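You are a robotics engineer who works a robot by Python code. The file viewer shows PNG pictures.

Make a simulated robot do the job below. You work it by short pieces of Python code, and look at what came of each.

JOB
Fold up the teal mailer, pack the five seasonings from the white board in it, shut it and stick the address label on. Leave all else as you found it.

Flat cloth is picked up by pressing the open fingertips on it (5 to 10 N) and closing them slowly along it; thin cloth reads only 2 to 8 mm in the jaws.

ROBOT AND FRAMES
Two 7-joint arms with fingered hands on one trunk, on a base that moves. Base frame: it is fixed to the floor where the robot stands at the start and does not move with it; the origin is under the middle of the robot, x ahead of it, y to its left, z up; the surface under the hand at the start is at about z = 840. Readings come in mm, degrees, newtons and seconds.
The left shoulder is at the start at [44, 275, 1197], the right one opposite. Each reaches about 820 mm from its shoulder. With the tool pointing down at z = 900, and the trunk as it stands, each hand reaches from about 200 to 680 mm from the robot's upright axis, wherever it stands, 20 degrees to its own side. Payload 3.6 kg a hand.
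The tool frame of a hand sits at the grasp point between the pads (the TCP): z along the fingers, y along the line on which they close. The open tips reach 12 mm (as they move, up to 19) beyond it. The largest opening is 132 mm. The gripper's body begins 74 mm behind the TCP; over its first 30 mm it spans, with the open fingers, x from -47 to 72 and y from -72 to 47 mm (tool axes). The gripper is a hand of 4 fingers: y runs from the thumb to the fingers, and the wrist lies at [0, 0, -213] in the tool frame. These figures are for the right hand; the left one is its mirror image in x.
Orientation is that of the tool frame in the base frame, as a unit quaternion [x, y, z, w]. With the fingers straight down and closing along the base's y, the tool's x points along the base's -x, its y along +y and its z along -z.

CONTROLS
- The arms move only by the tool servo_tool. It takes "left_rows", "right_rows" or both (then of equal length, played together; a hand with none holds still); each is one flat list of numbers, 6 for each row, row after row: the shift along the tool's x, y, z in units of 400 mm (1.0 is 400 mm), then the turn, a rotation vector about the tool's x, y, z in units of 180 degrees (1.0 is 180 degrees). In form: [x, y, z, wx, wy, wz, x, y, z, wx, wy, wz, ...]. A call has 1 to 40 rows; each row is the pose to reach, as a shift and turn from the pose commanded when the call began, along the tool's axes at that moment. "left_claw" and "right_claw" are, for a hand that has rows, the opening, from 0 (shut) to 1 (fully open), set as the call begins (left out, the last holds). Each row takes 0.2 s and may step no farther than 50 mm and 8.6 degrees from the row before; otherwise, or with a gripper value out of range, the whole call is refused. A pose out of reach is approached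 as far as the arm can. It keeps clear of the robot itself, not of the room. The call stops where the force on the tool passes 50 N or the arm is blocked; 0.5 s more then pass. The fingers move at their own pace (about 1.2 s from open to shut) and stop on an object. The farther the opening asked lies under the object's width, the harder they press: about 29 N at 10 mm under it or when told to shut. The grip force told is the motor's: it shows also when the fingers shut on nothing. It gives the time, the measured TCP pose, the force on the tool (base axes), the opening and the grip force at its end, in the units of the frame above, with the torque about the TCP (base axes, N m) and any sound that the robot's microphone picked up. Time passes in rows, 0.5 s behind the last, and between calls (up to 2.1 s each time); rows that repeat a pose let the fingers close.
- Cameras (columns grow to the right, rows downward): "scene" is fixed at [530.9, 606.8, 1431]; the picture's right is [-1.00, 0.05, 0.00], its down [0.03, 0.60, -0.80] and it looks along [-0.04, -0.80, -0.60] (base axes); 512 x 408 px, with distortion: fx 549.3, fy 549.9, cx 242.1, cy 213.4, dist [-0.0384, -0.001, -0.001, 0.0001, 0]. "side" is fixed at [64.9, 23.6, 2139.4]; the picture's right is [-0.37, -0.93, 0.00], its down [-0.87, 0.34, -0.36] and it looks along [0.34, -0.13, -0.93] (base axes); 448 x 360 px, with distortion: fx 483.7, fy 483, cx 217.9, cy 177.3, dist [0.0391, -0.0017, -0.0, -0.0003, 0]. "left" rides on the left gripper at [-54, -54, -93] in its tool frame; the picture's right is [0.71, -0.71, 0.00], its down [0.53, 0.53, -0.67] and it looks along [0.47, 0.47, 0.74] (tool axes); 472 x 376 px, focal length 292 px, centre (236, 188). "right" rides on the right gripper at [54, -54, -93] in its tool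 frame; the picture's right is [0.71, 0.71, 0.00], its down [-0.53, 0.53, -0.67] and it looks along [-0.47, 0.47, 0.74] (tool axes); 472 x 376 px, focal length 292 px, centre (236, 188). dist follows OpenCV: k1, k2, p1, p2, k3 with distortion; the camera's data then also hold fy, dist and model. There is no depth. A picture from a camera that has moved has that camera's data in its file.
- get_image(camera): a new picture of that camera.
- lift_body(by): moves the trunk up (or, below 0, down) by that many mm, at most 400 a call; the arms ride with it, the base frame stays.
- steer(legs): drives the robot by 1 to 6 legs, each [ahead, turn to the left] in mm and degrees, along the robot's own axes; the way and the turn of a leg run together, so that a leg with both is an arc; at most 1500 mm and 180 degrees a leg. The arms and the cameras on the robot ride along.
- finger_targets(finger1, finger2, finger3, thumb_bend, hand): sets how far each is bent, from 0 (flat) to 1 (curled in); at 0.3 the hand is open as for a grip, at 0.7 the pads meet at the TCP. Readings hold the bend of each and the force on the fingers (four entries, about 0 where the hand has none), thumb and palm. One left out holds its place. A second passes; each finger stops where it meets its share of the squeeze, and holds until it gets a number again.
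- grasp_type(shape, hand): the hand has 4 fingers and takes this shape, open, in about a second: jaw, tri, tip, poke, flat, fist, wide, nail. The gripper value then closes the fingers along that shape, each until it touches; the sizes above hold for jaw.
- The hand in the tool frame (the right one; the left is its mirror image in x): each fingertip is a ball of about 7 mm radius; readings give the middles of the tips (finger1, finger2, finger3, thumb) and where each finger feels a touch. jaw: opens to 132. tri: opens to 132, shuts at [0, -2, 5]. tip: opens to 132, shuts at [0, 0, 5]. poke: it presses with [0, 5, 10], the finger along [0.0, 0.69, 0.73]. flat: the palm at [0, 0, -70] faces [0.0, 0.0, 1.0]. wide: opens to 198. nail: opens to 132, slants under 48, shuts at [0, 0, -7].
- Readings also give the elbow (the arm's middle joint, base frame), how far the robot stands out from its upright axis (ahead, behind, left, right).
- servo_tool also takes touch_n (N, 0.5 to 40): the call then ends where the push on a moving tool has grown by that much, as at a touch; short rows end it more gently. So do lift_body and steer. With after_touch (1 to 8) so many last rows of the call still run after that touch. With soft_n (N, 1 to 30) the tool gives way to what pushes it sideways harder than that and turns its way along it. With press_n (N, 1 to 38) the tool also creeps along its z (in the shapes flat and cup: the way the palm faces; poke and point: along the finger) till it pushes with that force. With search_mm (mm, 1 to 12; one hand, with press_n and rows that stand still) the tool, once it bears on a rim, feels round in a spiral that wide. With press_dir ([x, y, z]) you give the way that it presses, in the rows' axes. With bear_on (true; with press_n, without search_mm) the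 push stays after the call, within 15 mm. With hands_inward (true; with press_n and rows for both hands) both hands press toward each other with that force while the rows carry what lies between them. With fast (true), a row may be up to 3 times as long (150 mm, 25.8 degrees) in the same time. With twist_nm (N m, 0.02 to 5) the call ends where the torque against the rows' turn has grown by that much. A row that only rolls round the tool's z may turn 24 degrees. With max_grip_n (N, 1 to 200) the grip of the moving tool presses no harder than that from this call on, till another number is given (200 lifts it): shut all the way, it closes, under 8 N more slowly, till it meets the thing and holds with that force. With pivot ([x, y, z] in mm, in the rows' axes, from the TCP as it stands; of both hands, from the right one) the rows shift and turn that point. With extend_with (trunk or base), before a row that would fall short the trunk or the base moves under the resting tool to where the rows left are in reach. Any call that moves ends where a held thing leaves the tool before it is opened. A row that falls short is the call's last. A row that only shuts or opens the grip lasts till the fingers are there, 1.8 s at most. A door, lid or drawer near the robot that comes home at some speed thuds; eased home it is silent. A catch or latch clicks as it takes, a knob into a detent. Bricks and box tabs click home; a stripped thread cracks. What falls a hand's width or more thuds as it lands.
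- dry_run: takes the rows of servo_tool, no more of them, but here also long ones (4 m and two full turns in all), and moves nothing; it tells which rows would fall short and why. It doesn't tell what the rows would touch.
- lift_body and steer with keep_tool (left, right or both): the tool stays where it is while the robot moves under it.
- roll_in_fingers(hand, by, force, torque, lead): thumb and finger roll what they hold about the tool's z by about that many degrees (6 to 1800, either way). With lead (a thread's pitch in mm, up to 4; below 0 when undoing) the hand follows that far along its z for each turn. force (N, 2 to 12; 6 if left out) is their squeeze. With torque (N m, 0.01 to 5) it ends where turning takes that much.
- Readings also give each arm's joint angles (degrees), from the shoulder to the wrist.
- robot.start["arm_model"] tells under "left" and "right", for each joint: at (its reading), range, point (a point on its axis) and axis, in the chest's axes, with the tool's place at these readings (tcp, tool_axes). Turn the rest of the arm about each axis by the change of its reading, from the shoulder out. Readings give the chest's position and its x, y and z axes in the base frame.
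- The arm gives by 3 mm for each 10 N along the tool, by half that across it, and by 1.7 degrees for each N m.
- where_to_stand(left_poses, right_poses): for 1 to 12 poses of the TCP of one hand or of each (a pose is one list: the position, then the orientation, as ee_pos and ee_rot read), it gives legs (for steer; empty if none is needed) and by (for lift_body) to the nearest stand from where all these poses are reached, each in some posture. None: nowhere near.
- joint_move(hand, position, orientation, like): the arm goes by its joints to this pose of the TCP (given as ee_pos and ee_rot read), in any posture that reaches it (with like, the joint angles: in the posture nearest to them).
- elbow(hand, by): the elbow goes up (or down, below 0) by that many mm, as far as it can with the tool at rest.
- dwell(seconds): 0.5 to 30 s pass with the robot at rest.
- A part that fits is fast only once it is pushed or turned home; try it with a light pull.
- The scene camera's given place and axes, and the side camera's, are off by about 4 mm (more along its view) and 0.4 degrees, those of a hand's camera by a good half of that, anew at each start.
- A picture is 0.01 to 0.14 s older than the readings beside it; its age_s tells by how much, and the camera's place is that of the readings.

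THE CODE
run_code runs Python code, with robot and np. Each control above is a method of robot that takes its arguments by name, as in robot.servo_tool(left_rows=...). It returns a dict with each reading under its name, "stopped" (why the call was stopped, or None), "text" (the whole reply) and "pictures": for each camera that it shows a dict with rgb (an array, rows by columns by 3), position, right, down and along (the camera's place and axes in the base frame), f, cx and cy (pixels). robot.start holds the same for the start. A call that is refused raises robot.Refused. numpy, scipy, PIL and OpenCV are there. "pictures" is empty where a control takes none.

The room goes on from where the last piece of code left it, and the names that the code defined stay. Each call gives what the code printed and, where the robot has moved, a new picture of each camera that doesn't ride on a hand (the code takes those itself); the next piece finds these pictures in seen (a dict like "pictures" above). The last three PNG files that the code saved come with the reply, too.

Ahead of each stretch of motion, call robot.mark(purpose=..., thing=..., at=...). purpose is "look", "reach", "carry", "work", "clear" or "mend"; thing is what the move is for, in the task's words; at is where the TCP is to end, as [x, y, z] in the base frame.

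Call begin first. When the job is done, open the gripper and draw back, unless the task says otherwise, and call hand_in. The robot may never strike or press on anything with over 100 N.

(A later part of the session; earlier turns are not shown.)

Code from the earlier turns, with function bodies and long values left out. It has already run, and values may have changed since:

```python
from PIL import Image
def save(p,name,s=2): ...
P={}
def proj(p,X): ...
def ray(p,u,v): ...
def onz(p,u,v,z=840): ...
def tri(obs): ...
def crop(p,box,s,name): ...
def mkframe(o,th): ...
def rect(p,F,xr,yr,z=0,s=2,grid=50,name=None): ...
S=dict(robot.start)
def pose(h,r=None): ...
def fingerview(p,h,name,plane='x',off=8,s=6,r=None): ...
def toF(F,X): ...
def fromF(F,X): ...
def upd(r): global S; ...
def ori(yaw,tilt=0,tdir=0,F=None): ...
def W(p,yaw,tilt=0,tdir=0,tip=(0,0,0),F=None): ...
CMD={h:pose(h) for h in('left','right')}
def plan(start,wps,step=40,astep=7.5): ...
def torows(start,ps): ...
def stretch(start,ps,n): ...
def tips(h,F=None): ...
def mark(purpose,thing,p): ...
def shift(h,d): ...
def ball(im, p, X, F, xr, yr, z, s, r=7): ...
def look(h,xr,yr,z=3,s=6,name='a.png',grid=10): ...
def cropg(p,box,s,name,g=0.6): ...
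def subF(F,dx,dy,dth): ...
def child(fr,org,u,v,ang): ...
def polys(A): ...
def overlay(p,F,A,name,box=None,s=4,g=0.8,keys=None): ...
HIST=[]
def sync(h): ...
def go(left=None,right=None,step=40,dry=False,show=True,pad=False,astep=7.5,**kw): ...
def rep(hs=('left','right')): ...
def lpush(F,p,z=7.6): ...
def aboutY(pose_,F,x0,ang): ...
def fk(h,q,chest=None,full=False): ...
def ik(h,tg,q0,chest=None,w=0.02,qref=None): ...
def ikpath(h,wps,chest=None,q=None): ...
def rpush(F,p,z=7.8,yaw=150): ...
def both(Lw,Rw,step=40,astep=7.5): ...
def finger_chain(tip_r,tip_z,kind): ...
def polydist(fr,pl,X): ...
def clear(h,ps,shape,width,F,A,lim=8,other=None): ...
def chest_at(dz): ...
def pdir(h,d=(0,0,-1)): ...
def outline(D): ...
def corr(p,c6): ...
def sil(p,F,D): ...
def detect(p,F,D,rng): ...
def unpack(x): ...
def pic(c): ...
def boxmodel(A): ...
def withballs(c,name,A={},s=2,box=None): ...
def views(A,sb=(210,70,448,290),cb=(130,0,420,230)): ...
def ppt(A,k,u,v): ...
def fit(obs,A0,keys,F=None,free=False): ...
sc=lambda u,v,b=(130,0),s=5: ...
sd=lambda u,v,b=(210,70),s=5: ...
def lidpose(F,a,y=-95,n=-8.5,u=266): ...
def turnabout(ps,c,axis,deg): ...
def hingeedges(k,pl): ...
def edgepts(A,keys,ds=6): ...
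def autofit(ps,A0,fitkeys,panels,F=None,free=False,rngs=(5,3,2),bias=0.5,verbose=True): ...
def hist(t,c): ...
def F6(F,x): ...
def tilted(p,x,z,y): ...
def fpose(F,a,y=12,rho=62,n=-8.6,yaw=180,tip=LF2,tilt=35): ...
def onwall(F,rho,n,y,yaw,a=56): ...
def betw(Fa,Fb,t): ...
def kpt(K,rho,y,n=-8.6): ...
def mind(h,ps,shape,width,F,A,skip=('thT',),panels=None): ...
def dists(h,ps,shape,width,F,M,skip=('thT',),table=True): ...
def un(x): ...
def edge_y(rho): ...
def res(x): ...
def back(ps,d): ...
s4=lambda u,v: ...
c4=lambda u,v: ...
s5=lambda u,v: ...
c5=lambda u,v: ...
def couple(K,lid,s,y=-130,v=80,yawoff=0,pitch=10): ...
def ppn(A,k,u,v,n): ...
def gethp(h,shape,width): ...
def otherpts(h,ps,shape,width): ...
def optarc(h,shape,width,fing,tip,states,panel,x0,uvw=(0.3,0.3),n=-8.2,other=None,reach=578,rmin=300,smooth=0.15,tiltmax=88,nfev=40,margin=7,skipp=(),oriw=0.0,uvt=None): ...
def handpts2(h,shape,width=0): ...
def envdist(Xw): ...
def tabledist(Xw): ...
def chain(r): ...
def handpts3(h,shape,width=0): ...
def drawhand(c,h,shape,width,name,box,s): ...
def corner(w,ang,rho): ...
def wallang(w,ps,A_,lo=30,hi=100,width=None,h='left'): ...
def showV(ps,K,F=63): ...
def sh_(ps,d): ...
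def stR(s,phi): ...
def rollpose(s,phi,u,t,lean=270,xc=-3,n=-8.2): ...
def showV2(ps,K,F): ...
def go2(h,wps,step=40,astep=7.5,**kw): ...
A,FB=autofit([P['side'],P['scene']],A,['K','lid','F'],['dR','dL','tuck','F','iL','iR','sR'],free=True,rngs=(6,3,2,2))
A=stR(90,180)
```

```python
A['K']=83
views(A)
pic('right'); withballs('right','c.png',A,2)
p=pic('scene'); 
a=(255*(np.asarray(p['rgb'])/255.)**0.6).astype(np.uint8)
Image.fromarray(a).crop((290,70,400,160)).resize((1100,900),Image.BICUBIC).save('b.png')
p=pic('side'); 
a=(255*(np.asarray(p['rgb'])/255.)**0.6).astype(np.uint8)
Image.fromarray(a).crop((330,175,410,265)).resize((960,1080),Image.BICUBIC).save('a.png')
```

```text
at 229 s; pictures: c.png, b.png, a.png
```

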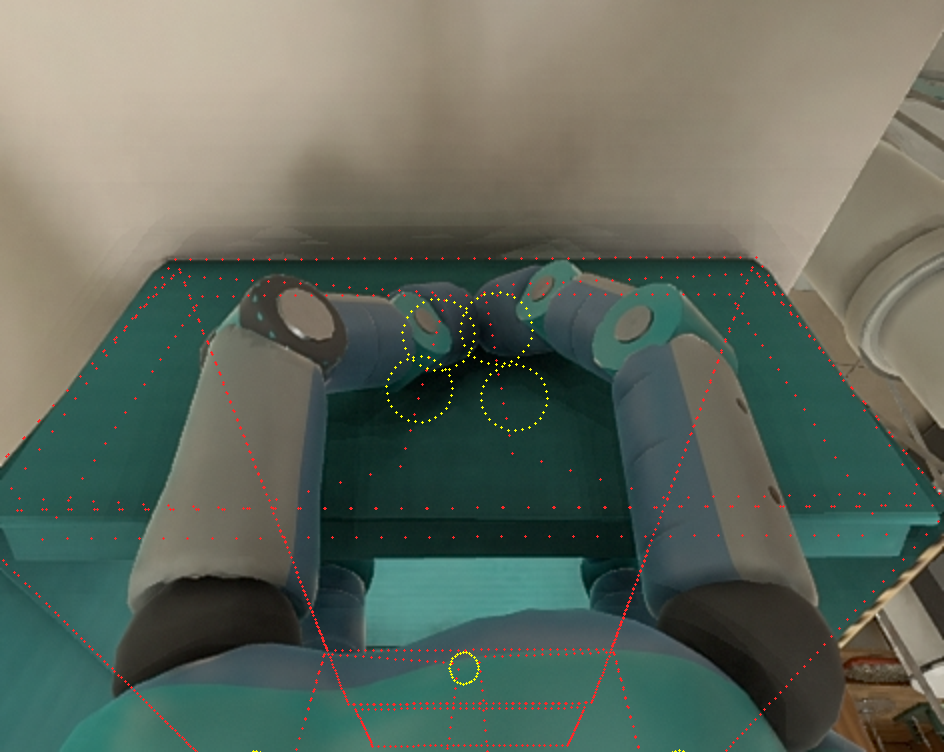

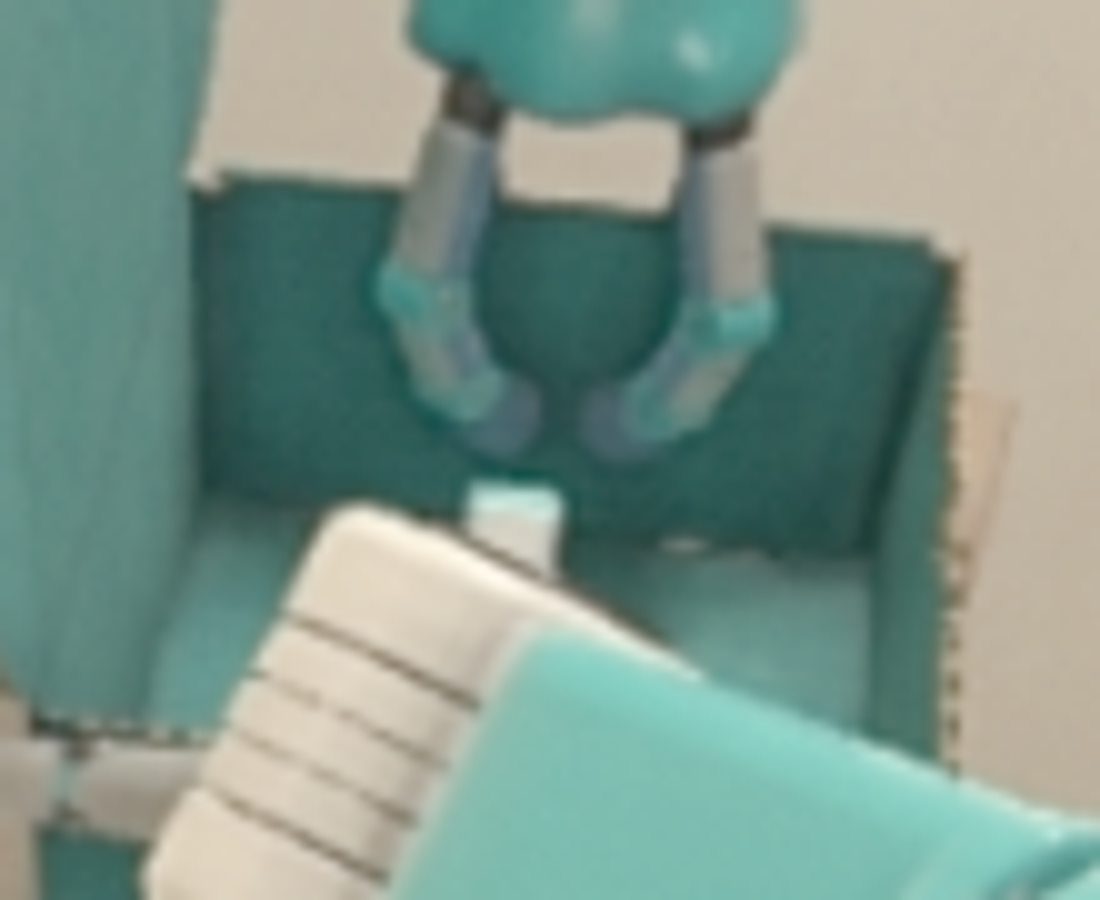

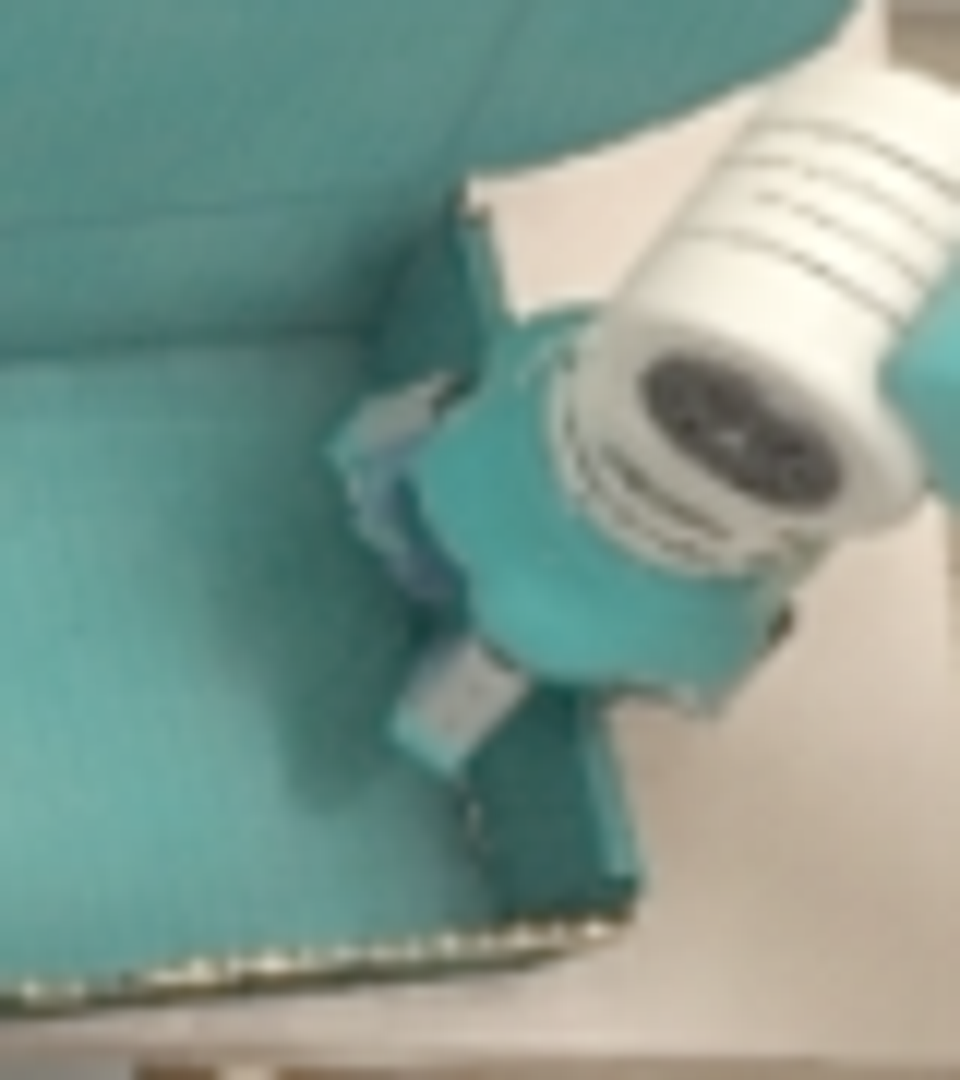

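```python
pA=W([-3,-117,33],135,10,180); pB=W([-3,-117,26],135,15,180); pC=W([-3,-117,18],135,15,180)
mark('work','mailer right inner wall tabs',pC[0])
r=go(right=[CMD['right'],CMD['right'],pA,pB,pC],step=4,max_grip_n=7,touch_n=16); print(S['right_bend'],S['right_finger forces'],S['right_gripper_force'])
rep(['left'])
print([l for l in S['text'].split('\n') if not l.startswith(('left','right'))])
pic('right'); withballs('right','c.png',A,2)
```

```text
t 231.5 stopped None
right tcpB [  -0.7 -121.    22.6] F_B [-1.1 -6.9  8.3] w 23.5 ff [8.3, 0.3, 2.1, 0.0, 3.8, 0.0] err [ 2.3 -4.   4.6] roterr [-0.1  0.3 -0.3]
   tips [[-6.6, -126.4, 20.0], [-14.3, -105.9, 15.3], [13.3, -107.1, 22.1], [5.6, -126.2, 23.3]] q [95.4, 37.5, -129.2, 94.9, -104.3, 31.5, 126.4]
  >> right_touch: [[5.0, 2.6, 3.4], [3.0, 15.6, 3.1], [-16.1, -3.5, 4.2], [-0.6, -3.9, 0.8]]
[0.71, 0.63, 0.63, 0.66] [8.3, 0.3, 2.1, 0.0, 3.8, 0.0] 6.8
t 231.5 stopped None
left tcpB [  2.  102.6  52.1] F_B [-0.   1.2 12.5] w 94.1 ff [12.4, 1.1, 0.0, 0.0, 0.1, 0.0] err [0.3 0.6 2.8] roterr [-0.1 -0.4 -0.1]
   tips [[2.8, 123.4, 9.8], [-96.2, 113.5, 58.2], [1.8, 77.2, 82.3], [98.2, 111.1, 59.5]] q [53.1, 36.6, -73.6, 80.7, -58.5, 30.2, 20.2]
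  >> left_touch: [[-52.7, 1.4, 8.1], [2.7, 83.1, -19.8], -, -]
['time: 231.5', 'trunk travel left (down, up): [-521.0, 155.0]', 'robot x, y, heading: [-142.6, -123.7, -21.4]', 'stands out: [580.0, 260.0, 472.0, 429.0]', 'chest position: [-143.0, -124.0, 1243.5]', 'chest axes: [[0.9313, -0.3642, -0.0065], [0.3642, 0.9313, 0.0003], [0.0059, -0.0027, 1.0]]']
at 232 s; pictures: scene, side, c.png
```

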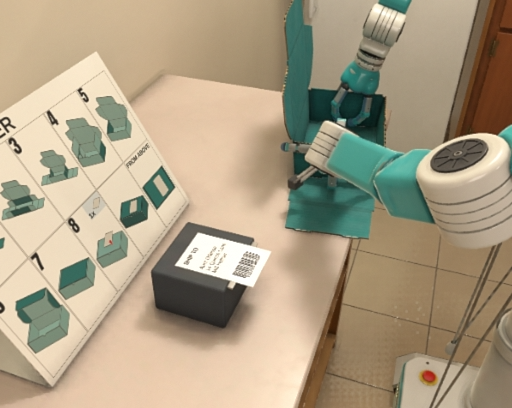

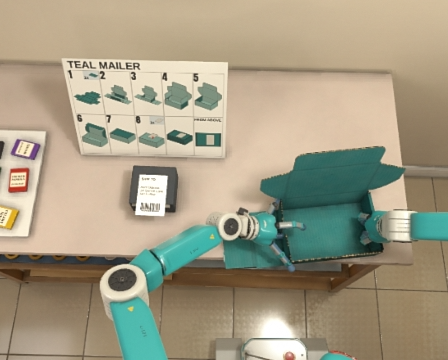

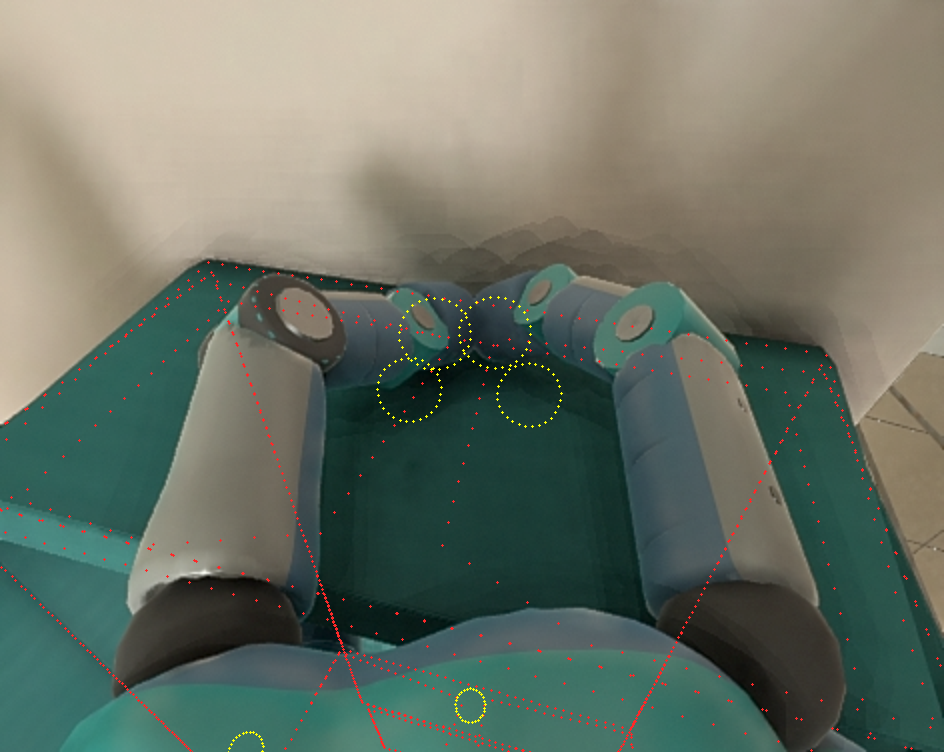

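```python
p=pic('scene'); 
a=(255*(np.asarray(p['rgb'])/255.)**0.6).astype(np.uint8)
Image.fromarray(a).crop((290,50,400,150)).resize((1100,1000),Image.BICUBIC).save('b.png')
p=pic('side'); 
a=(255*(np.asarray(p['rgb'])/255.)**0.6).astype(np.uint8)
Image.fromarray(a).crop((330,175,410,265)).resize((960,1080),Image.BICUBIC).save('a.png')
print(S['right_wrist_torque']@FB[1], S['right_contact_force']@FB[1])
```

```text
[-0. -0.  0.] [-1.1 -6.9  8.3]
at 232 s; pictures: b.png, a.png
```

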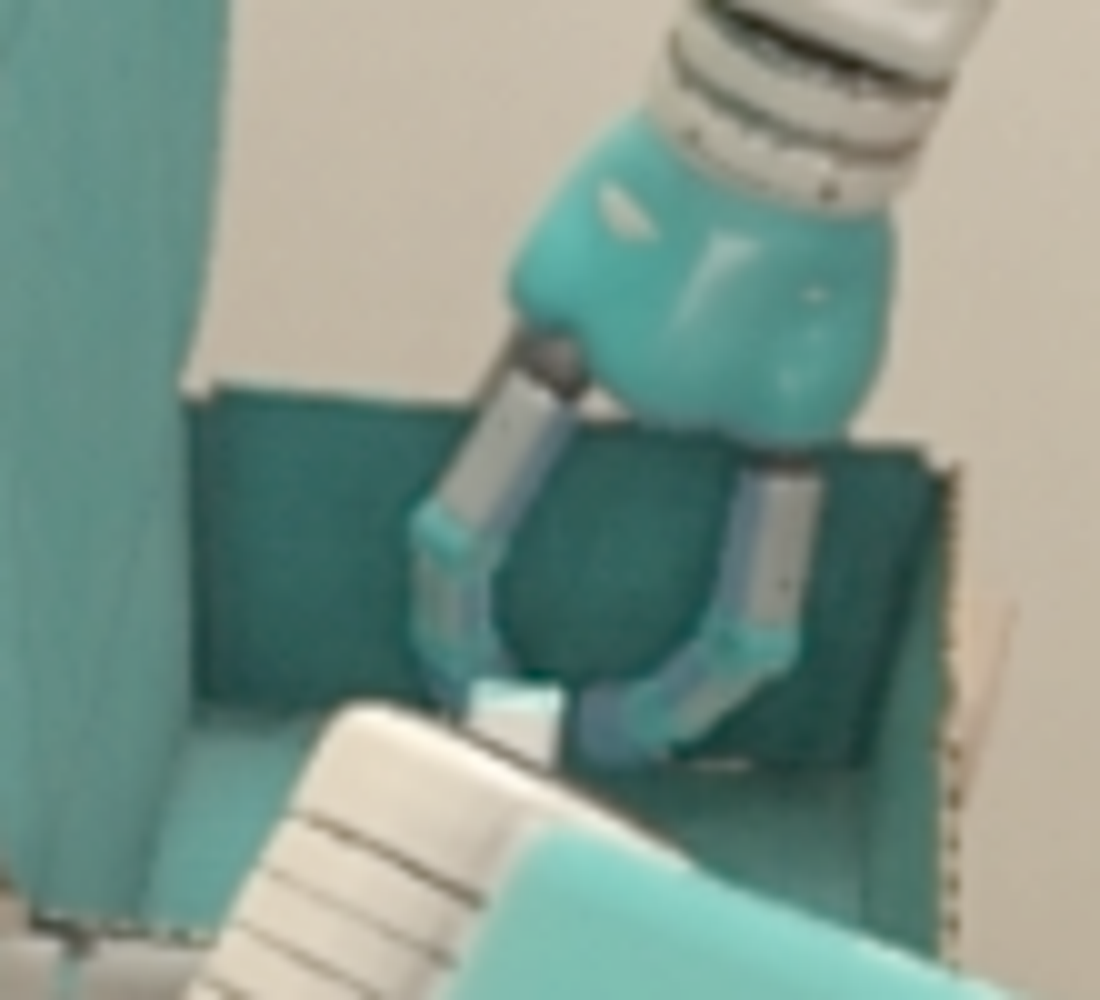

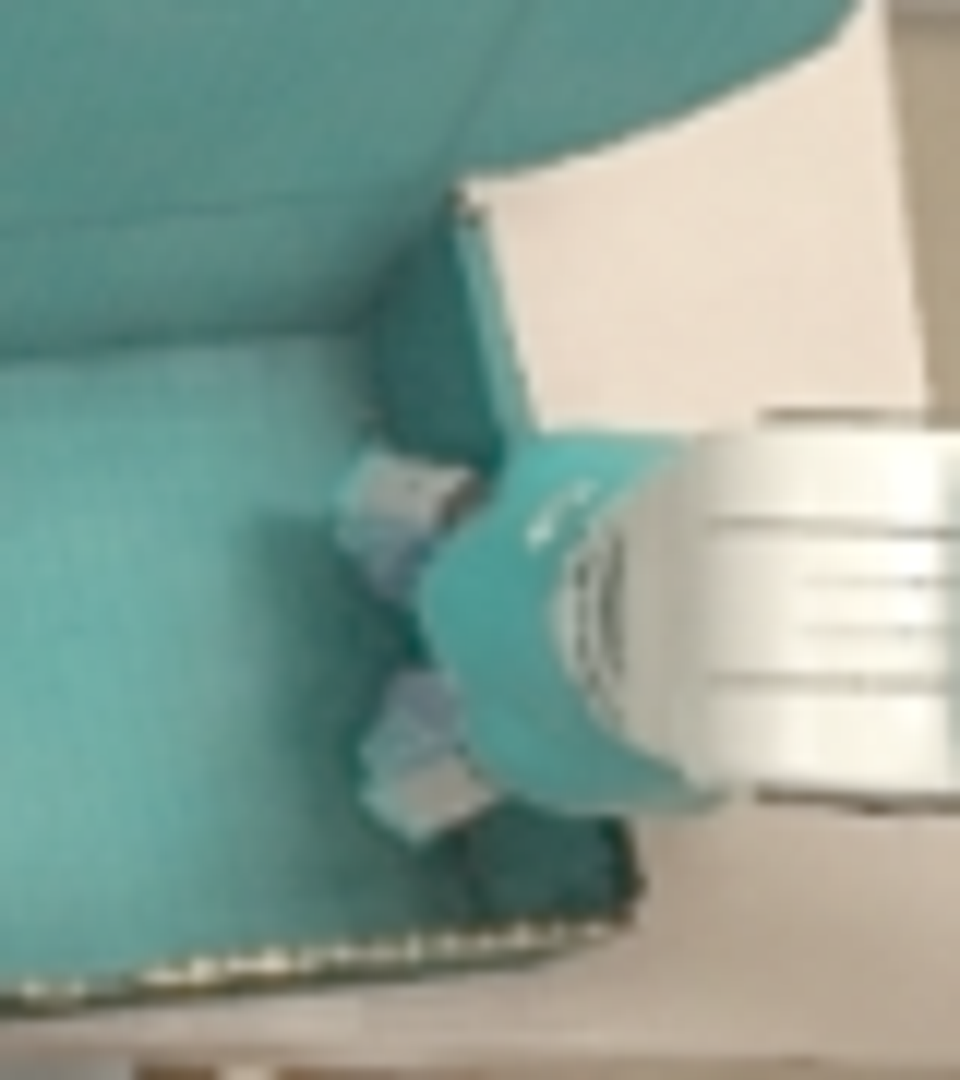

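```python
pA=W([-3,-121.5,19],135,17,180); pB=W([-3,-122,18],135,23,180)
mark('work','mailer right inner wall tabs',pB[0])
r=go(right=[pA,pB],step=3,astep=1.5,touch_n=14); print(S['right_bend'],S['right_finger forces'],S['right_gripper_force'],np.round(np.array(S['right_wrist_torque'])@FB[1]*1000))
rep(['left'])
print([l for l in S['text'].split('\n') if not l.startswith(('left','right'))])
pic('right'); withballs('right','c.png',A,2)
```

```text
t 233.2 stopped None
right tcpB [  -0.3 -121.5   20.5] F_B [-0.5  0.5  3.1] w 22.8 ff [4.2, 1.8, 3.1, 0.0, 2.7, 0.1] err [2.7 0.5 2.5] roterr [0.1 0.3 0.2]
   tips [[-5.4, -127.6, 16.0], [-12.5, -107.2, 13.7], [13.5, -107.4, 22.0], [5.9, -127.1, 21.1]] q [88.1, 43.3, -120.5, 101.1, -128.5, 39.4, 140.1]
  >> right_touch: [[3.7, 1.9, 2.1], [4.7, 16.2, 1.9], [-16.5, -2.8, 4.6], [-1.0, -3.8, 1.7]]
[0.71, 0.64, 0.63, 0.66] [4.2, 1.8, 3.1, 0.0, 2.7, 0.1] 6.8 [-4. 51. 50.]
t 233.2 stopped None
left tcpB [  2.1 102.6  52.1] F_B [-0.6  1.4 11.5] w 94.1 ff [12.7, 1.0, 0.1, 0.1, 0.0, 0.0] err [0.5 0.6 2.8] roterr [-0.1 -0.3 -0.1]
   tips [[2.9, 123.3, 9.8], [-96.0, 113.6, 58.4], [2.0, 77.2, 82.3], [98.4, 110.9, 59.2]] q [53.2, 36.7, -73.7, 80.9, -58.6, 30.1, 20.4]
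  >> left_touch: [[-52.7, 2.0, 8.6], [2.9, 82.4, -19.6], -, -]
['time: 233.2', 'trunk travel left (down, up): [-521.0, 155.0]', 'robot x, y, heading: [-142.6, -123.7, -21.4]', 'stands out: [580.0, 260.0, 472.0, 469.0]', 'chest position: [-142.8, -124.1, 1244.6]', 'chest axes: [[0.9313, -0.3642, -0.0071], [0.3642, 0.9313, -0.0001], [0.0066, -0.0025, 1.0]]']
at 233 s; pictures: scene, side, c.png
```

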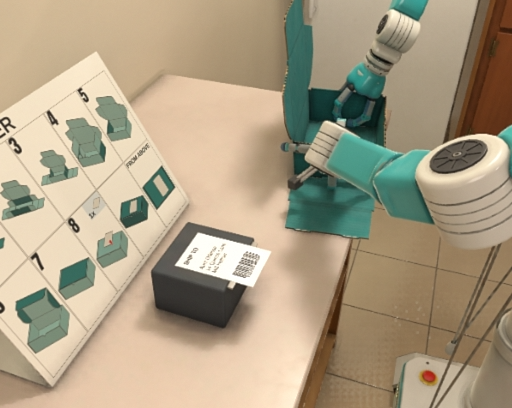

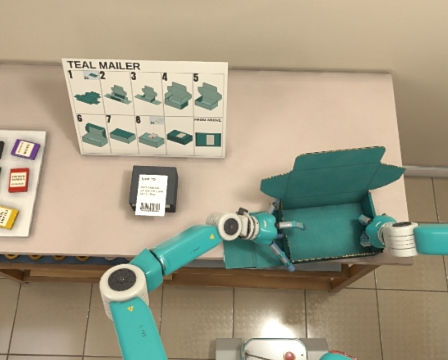

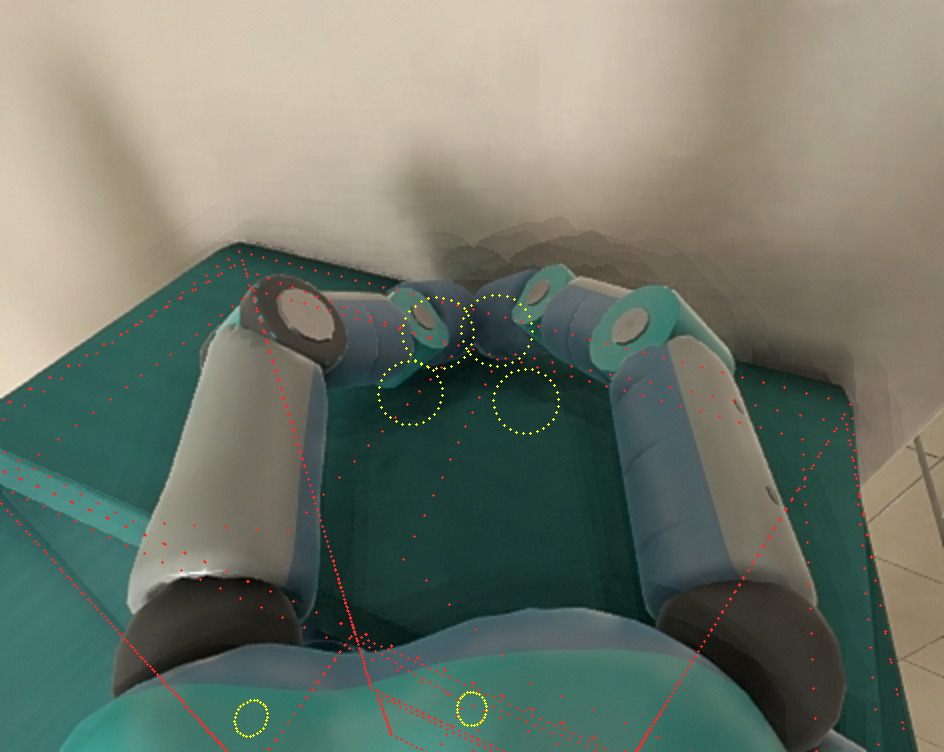

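```python
p=pic('scene'); 
overlay(p,FB,A,'b.png',(290,50,400,150),10,0.6,keys=['rR','iR','F','K','sR'])
overlay(P['right'],FB,A,'c.png',(0,150,236,376),4,0.6,keys=['rR','iR','F','K','sR'])
for t,c,raw,ps,F in HIST[-30:]: print(t,c,end='; ')
print(S['text'])
```

```text
215.2 right; 215.2 side; 215.2 scene; 215.2 right; 217.9 side; 217.9 scene; 217.9 right; 220.8 side; 220.8 scene; 220.8 right; 222.7 side; 222.7 scene; 222.7 right; 224.0 side; 224.0 scene; 224.0 right; 225.3 left; 226.4 side; 226.4 scene; 226.4 right; 229.4 side; 229.4 scene; 229.4 right; 229.4 scene; 229.4 side; 231.5 right; 231.5 scene; 231.5 side; 233.2 right; 233.2 scene; time: 233.2
left_ee_pos: [303.1, -279.0, 892.1]
left_ee_rot: [-0.521, 0.703, -0.291, -0.388]
left_contact_force: [-0.2, 1.5, 11.5]
left_still pressing with: 12
left_wrist_torque: [0.36, -0.13, -0.06]
left_grip_width: 94.1
left_gripper_force: 7.0
left_shape: fingers
left_bend: [0.46, 0.0, 0.5, 0.0]
left_finger forces: [12.7, 1.0, 0.1, 0.1, 0.0, 0.0]
left_fingertips: [[-46.9, -0.1, 4.8], [1.1, 98.3, -11.1], [39.1, -0.6, 5.5], [0.1, -96.1, -12.4]]
left_touch: [[-52.7, 2.0, 8.6], [2.9, 82.4, -19.6], -, -]
left_joint angles: [53.2, 36.7, -73.7, 80.9, -58.6, 30.1, 20.4]
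left_elbow: [266.6, 150.1, 1104.9]
right_ee_pos: [241.0, -494.3, 860.5]
right_ee_rot: [-0.251, 0.948, -0.098, 0.171]
right_contact_force: [-0.4, 0.6, 3.1]
right_wrist_torque: [0.01, 0.05, 0.05]
right_grip_width: 22.8
right_gripper_force: 6.8
right_shape: jaw
right_bend: [0.71, 0.64, 0.63, 0.66]
right_finger forces: [4.2, 1.8, 3.1, 0.0, 2.7, 0.1]
right_fingertips: [[8.9, 0.3, 2.1], [-0.3, 19.9, 1.6], [-19.3, 0.5, 4.0], [-0.2, -8.1, 1.8]]
right_touch: [[3.7, 1.9, 2.1], [4.7, 16.2, 1.9], [-16.5, -2.8, 4.6], [-1.0, -3.8, 1.7]]
right_joint angles: [88.1, 43.3, -120.5, 101.1, -128.5, 39.4, 140.1]
right_elbow: [22.6, -608.8, 1270.8]
right joints allow a turn about the tool's z of: [100.0, -340.0]
trunk travel left (down, up): [-521.0, 155.0]
robot x, y, heading: [-142.6, -123.7, -21.4]
stands out: [580.0, 260.0, 472.0, 469.0]
chest position: [-142.8, -124.1, 1244.6]
chest axes: [[0.9313, -0.3642, -0.0071], [0.3642, 0.9313, -0.0001], [0.0066, -0.0025, 1.0]]
at 233 s; pictures: b.png, c.png
```

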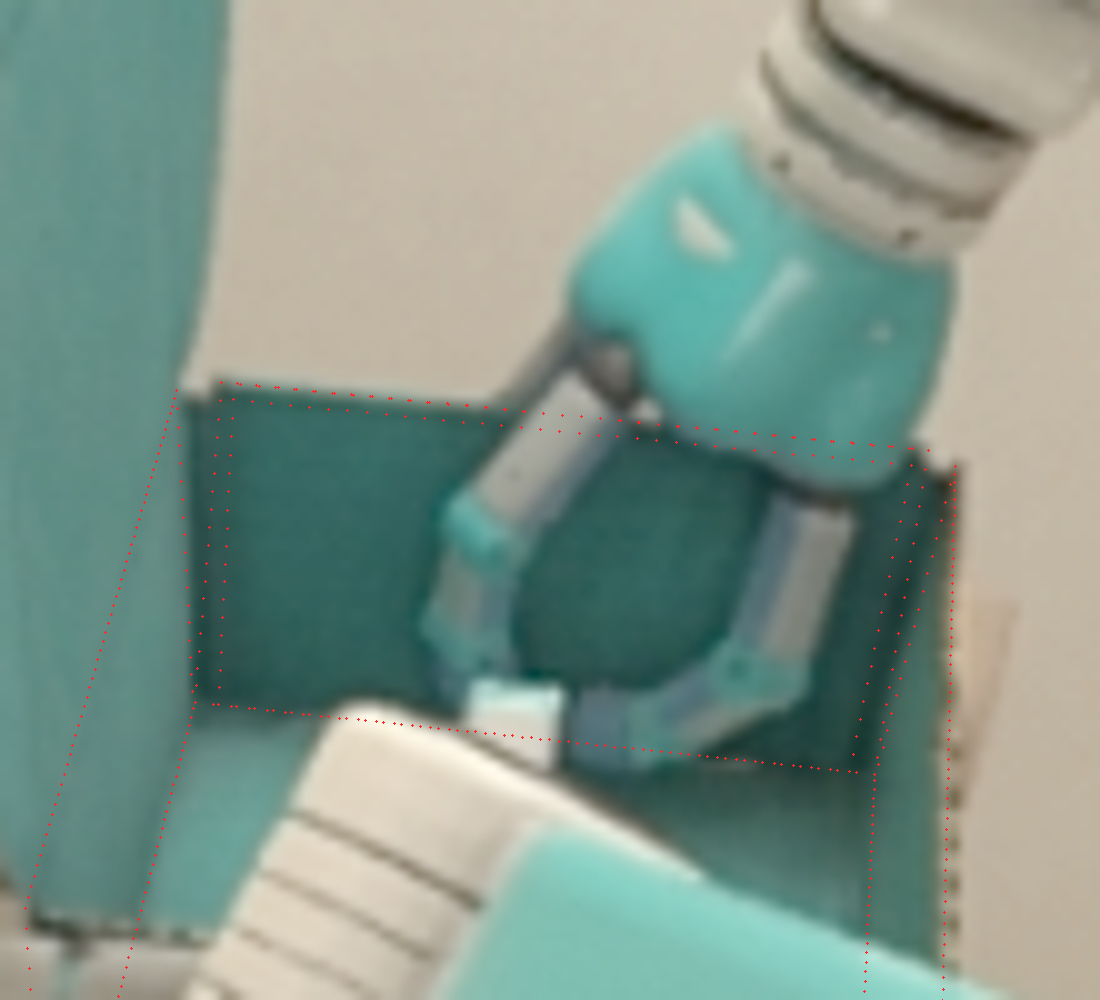

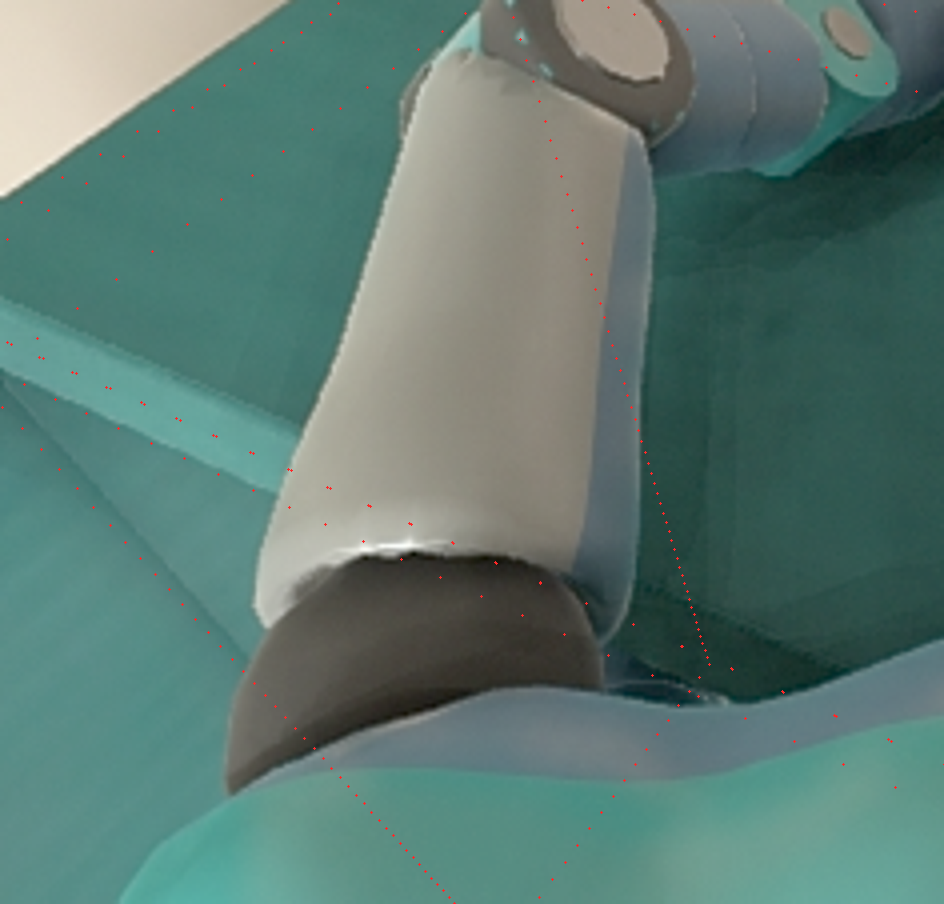

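```python
pB=W([-3,-122,18.5],135,31,180)
mark('work','mailer right inner wall tabs',pB[0])
r=go(right=[pB],step=3,astep=1.2,touch_n=12); print(S['right_bend'],S['right_finger forces'],S['right_gripper_force'],np.round(np.array(S['right_wrist_torque'])@FB[1]*1000))
print('tilt',np.degrees(np.arccos(-pose('right')[1][2,2])))
rep(['left'])
print([l for l in S['text'].split('\n') if not l.startswith(('left','right'))])
pic('right'); withballs('right','c.png',A,2)
overlay(pic('scene'),FB,A,'b.png',(290,50,400,150),10,0.6,keys=['rR','iR','F','K','sR'])
```

```text
t 235.1 stopped None
right tcpB [  -1.  -121.6   21.9] F_B [ 3.  -1.1  6.8] w 22.0 ff [2.5, 1.8, 3.2, 0.0, 2.7, 12.0] err [2.  0.4 3.4] roterr [0.4 1.9 0.2]
   tips [[-4.3, -127.6, 16.6], [-12.3, -107.3, 13.9], [12.6, -107.6, 25.0], [4.6, -127.4, 24.0]] q [81.5, 46.5, -114.3, 104.8, -142.8, 45.8, 146.2]
  >> right_touch: [[3.4, 2.0, 3.1], [3.7, 16.2, 0.7], [-15.6, -1.9, 4.0], [-1.6, -3.5, 2.0]]
[0.7, 0.64, 0.63, 0.66] [2.5, 1.8, 3.2, 0.0, 2.7, 12.0] 7.1 [ 105. 1046.  150.]
tilt 29.091472003292438
t 235.1 stopped None
left tcpB [  2.1 102.5  52.1] F_B [-0.9  0.6 13.4] w 94.1 ff [12.4, 1.4, 0.0, 0.0, 0.0, 0.0] err [0.5 0.5 2.8] roterr [-0.4 -0.4 -0.3]
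   tips [[3.0, 123.1, 9.7], [-96.9, 116.1, 58.2], [1.9, 77.2, 82.4], [98.4, 110.6, 59.4]] q [52.9, 36.4, -73.5, 80.4, -58.4, 30.3, 19.8]
  >> left_touch: [[-53.2, 0.8, 7.9], [3.1, 82.6, -20.0], -, -]
['time: 235.1', 'trunk travel left (down, up): [-521.0, 155.0]', 'robot x, y, heading: [-142.6, -123.7, -21.4]', 'stands out: [580.0, 261.0, 472.0, 493.0]', 'chest position: [-143.0, -123.8, 1245.6]', 'chest axes: [[0.9313, -0.3642, -0.0068], [0.3642, 0.9313, -0.0001], [0.0064, -0.0024, 1.0]]']
at 235 s; pictures: scene, side, c.png, b.png
```

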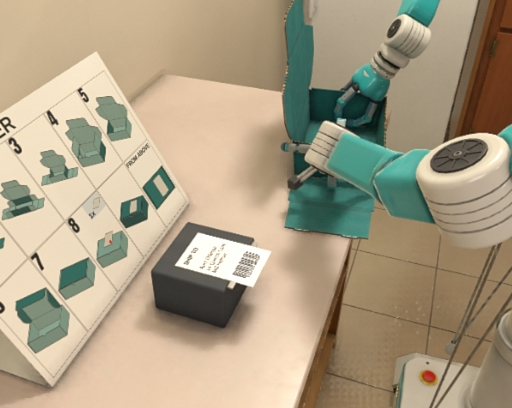

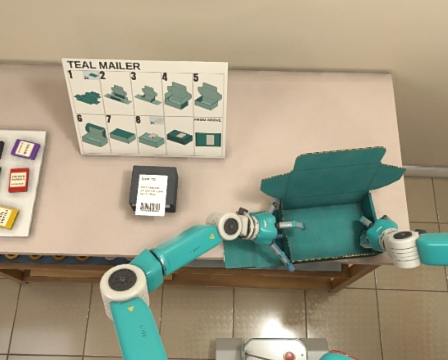

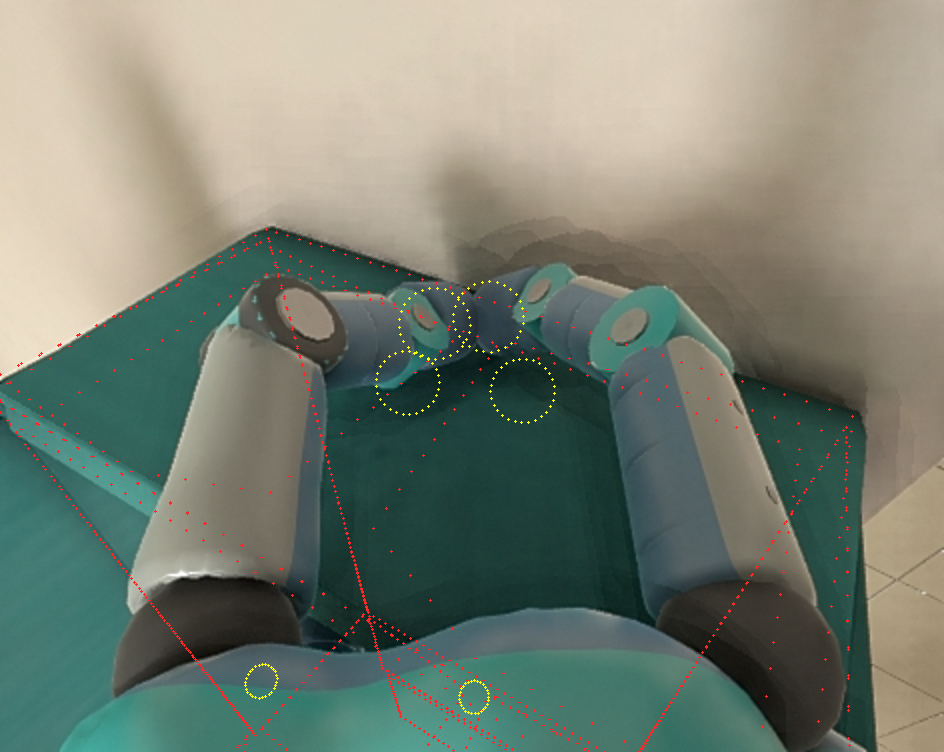

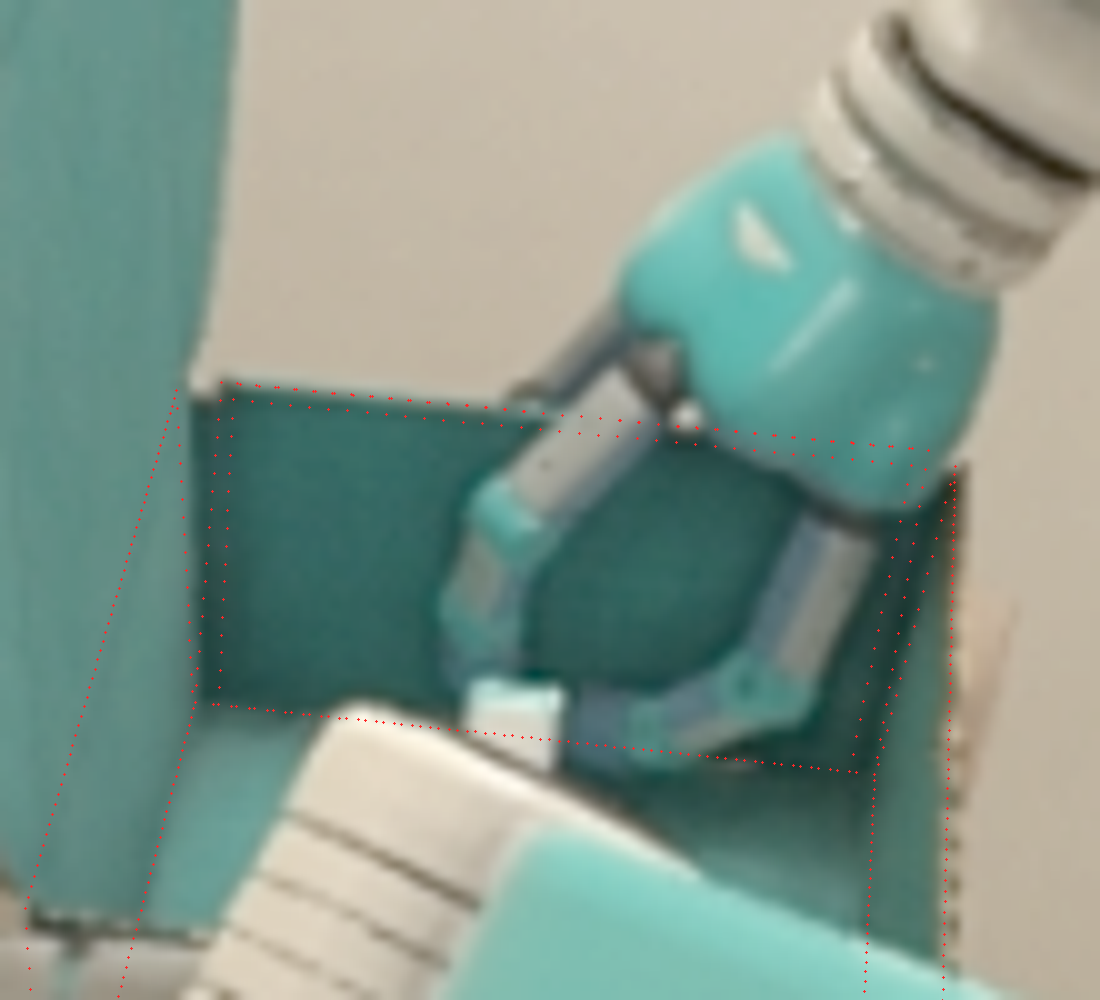

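```python
print(r.keys())
ims=[]
for t,c,raw,ps,F in HIST:
    if c=='scene' and t>215:
        a=np.asarray(raw['rgb']).astype(float)[105:140,305:390]
        a=np.clip((a-20)/130,0,1)**0.8*255
        im=Image.fromarray(a.astype(np.uint8)).resize((85*8,35*8),Image.LANCZOS); ims.append((t,im))
seen_t={}
for t,im in ims: seen_t[t]=im
L=list(seen_t.items()); print([t for t,_ in L])
Wd=680; out=Image.new('RGB',(Wd*2,280*((len(L)+1)//2)))
for i,(t,im) in enumerate(L): out.paste(im,((i%2)*Wd,(i//2)*280))
out.save('a.png')
p=pic('side'); a=np.asarray(p['rgb']).astype(float)[190:260,335:395]; a=np.clip((a-20)/150,0,1)**0.8*255
Image.fromarray(a.astype(np.uint8)).resize((60*14,70*14),Image.LANCZOS).save('b.png')
```

```text
dict_keys(['stopped', 'text', 'time', 'left_ee_pos', 'left_ee_rot', 'left_contact_force', 'left_still pressing with', 'left_wrist_torque', 'left_grip_width', 'left_gripper_force', 'left_shape', 'left_bend', 'left_finger forces', 'left_fingertips', 'left_touch', 'left_joint angles', 'left_elbow', 'right_ee_pos', 'right_ee_rot', 'right_contact_force', 'right_wrist_torque', 'right_grip_width', 'right_gripper_force', 'right_shape', 'right_bend', 'right_finger forces', 'right_fingertips', 'right_touch', 'right_joint angles', 'right_elbow', "right joints allow a turn about the tool's z of", 'trunk travel left (down, up)', 'robot x, y, heading', 'stands out', 'chest position', 'chest axes', 'pictures'])
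[215.2, 217.9, 220.8, 222.7, 224.0, 226.4, 229.4, 231.5, 233.2, 235.1]
at 235 s; pictures: a.png, b.png
```

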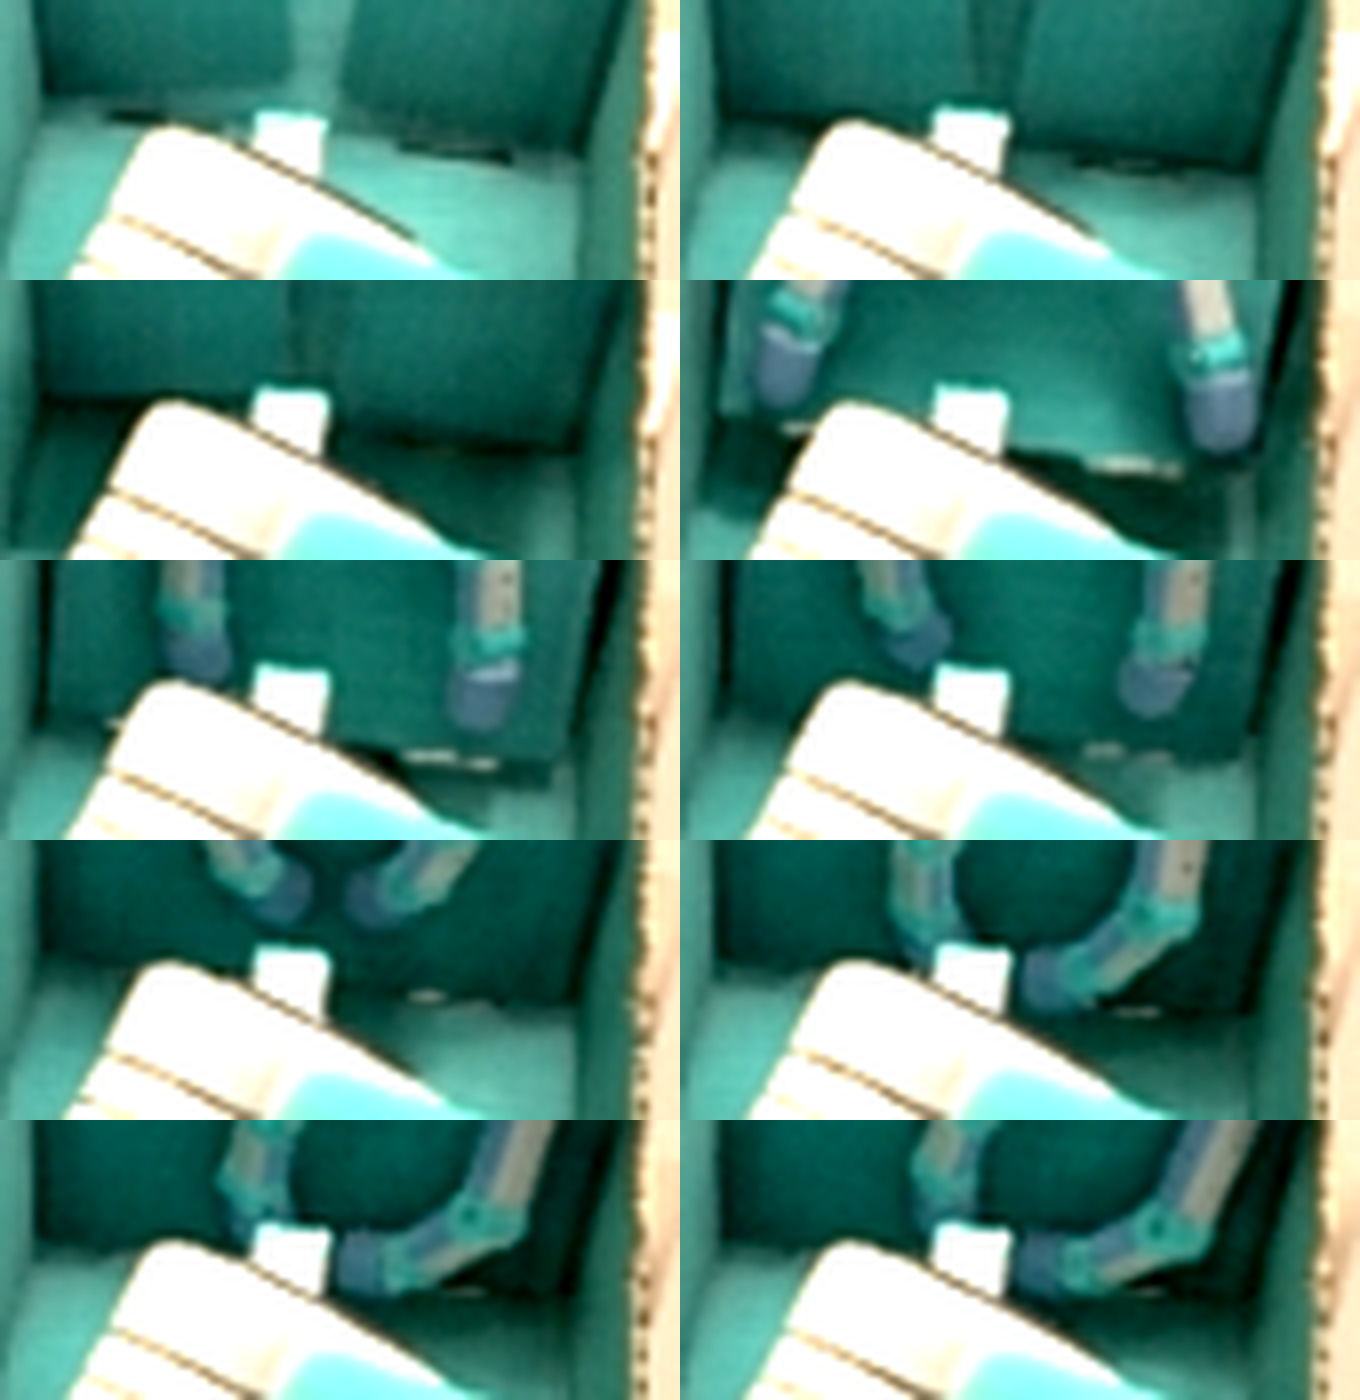

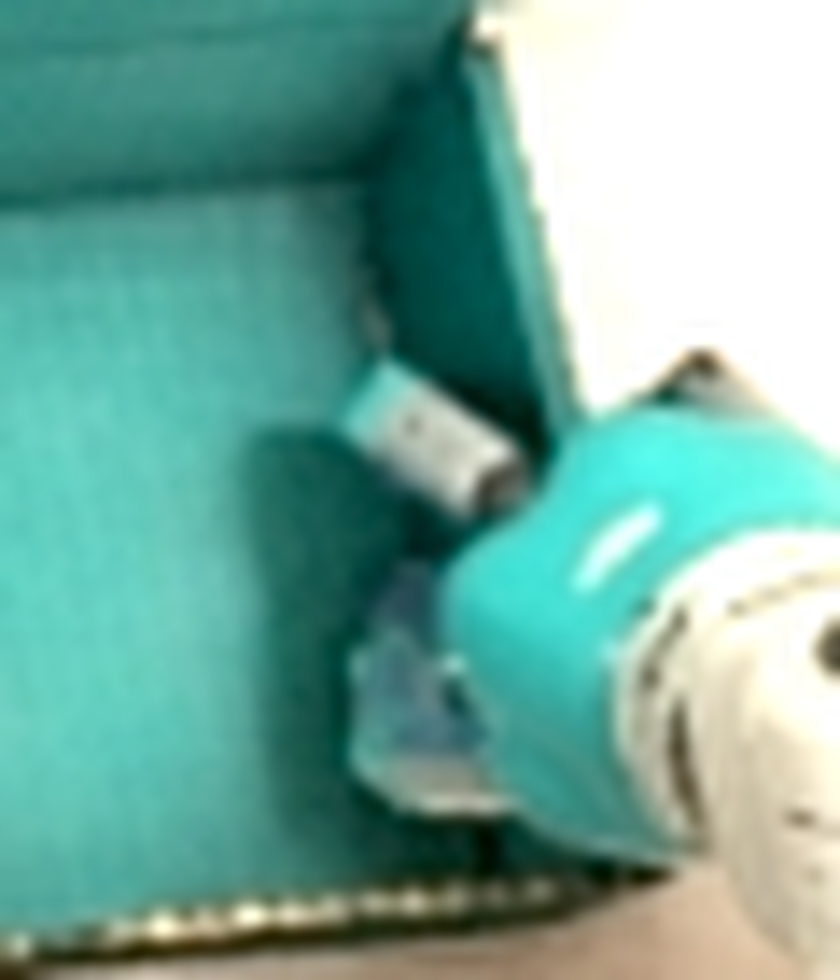

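```python
mark('work','mailer right inner wall tabs',pB[0])
r=go(right=[CMD['right']]*6,right_claw=0.0,max_grip_n=24); print(S['right_bend'],S['right_finger forces'],S['right_gripper_force'],np.round(np.array(S['right_wrist_torque'])@FB[1]*1000))
print([l for l in S['text'].split('\n') if not l.startswith(('left','right'))])
def zoomtab(name='a.png'):
    p=pic('scene'); a=np.asarray(p['rgb']).astype(float)[80:140,300:395]; a=np.clip((a-20)/130,0,1)**0.8*255
    Image.fromarray(a.astype(np.uint8)).resize((95*10,60*10),Image.LANCZOS).save(name)
zoomtab()
```

```text
t 236.8 stopped None
right tcpB [  -1.2 -121.4   21.7] F_B [ 2.  -1.4  6.5] w 22.6 ff [18.6, 16.3, 17.5, 0.1, 20.0, 14.5] err [1.8 0.6 3.2] roterr [0.6 1.9 0.3]
   tips [[-4.6, -126.6, 17.2], [-12.0, -108.3, 14.6], [11.4, -109.4, 24.2], [2.4, -125.6, 23.8]] q [81.4, 46.5, -114.3, 104.8, -142.9, 45.7, 146.2]
  >> right_touch: [[5.0, 2.0, 6.8], [2.9, 14.7, 5.3], [-15.0, -2.3, 5.8], [-2.7, -3.8, 0.4]]
[0.71, 0.65, 0.64, 0.66] [18.6, 16.3, 17.5, 0.1, 20.0, 14.5] 24.1 [ 191. 1070.  230.]
['time: 236.8', 'trunk travel left (down, up): [-521.0, 155.0]', 'robot x, y, heading: [-142.6, -123.7, -21.4]', 'stands out: [580.0, 261.0, 471.0, 493.0]', 'chest position: [-143.0, -123.8, 1245.6]', 'chest axes: [[0.9313, -0.3642, -0.0069], [0.3642, 0.9313, -0.0001], [0.0064, -0.0024, 1.0]]']
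at 237 s; pictures: scene, side, a.png
```

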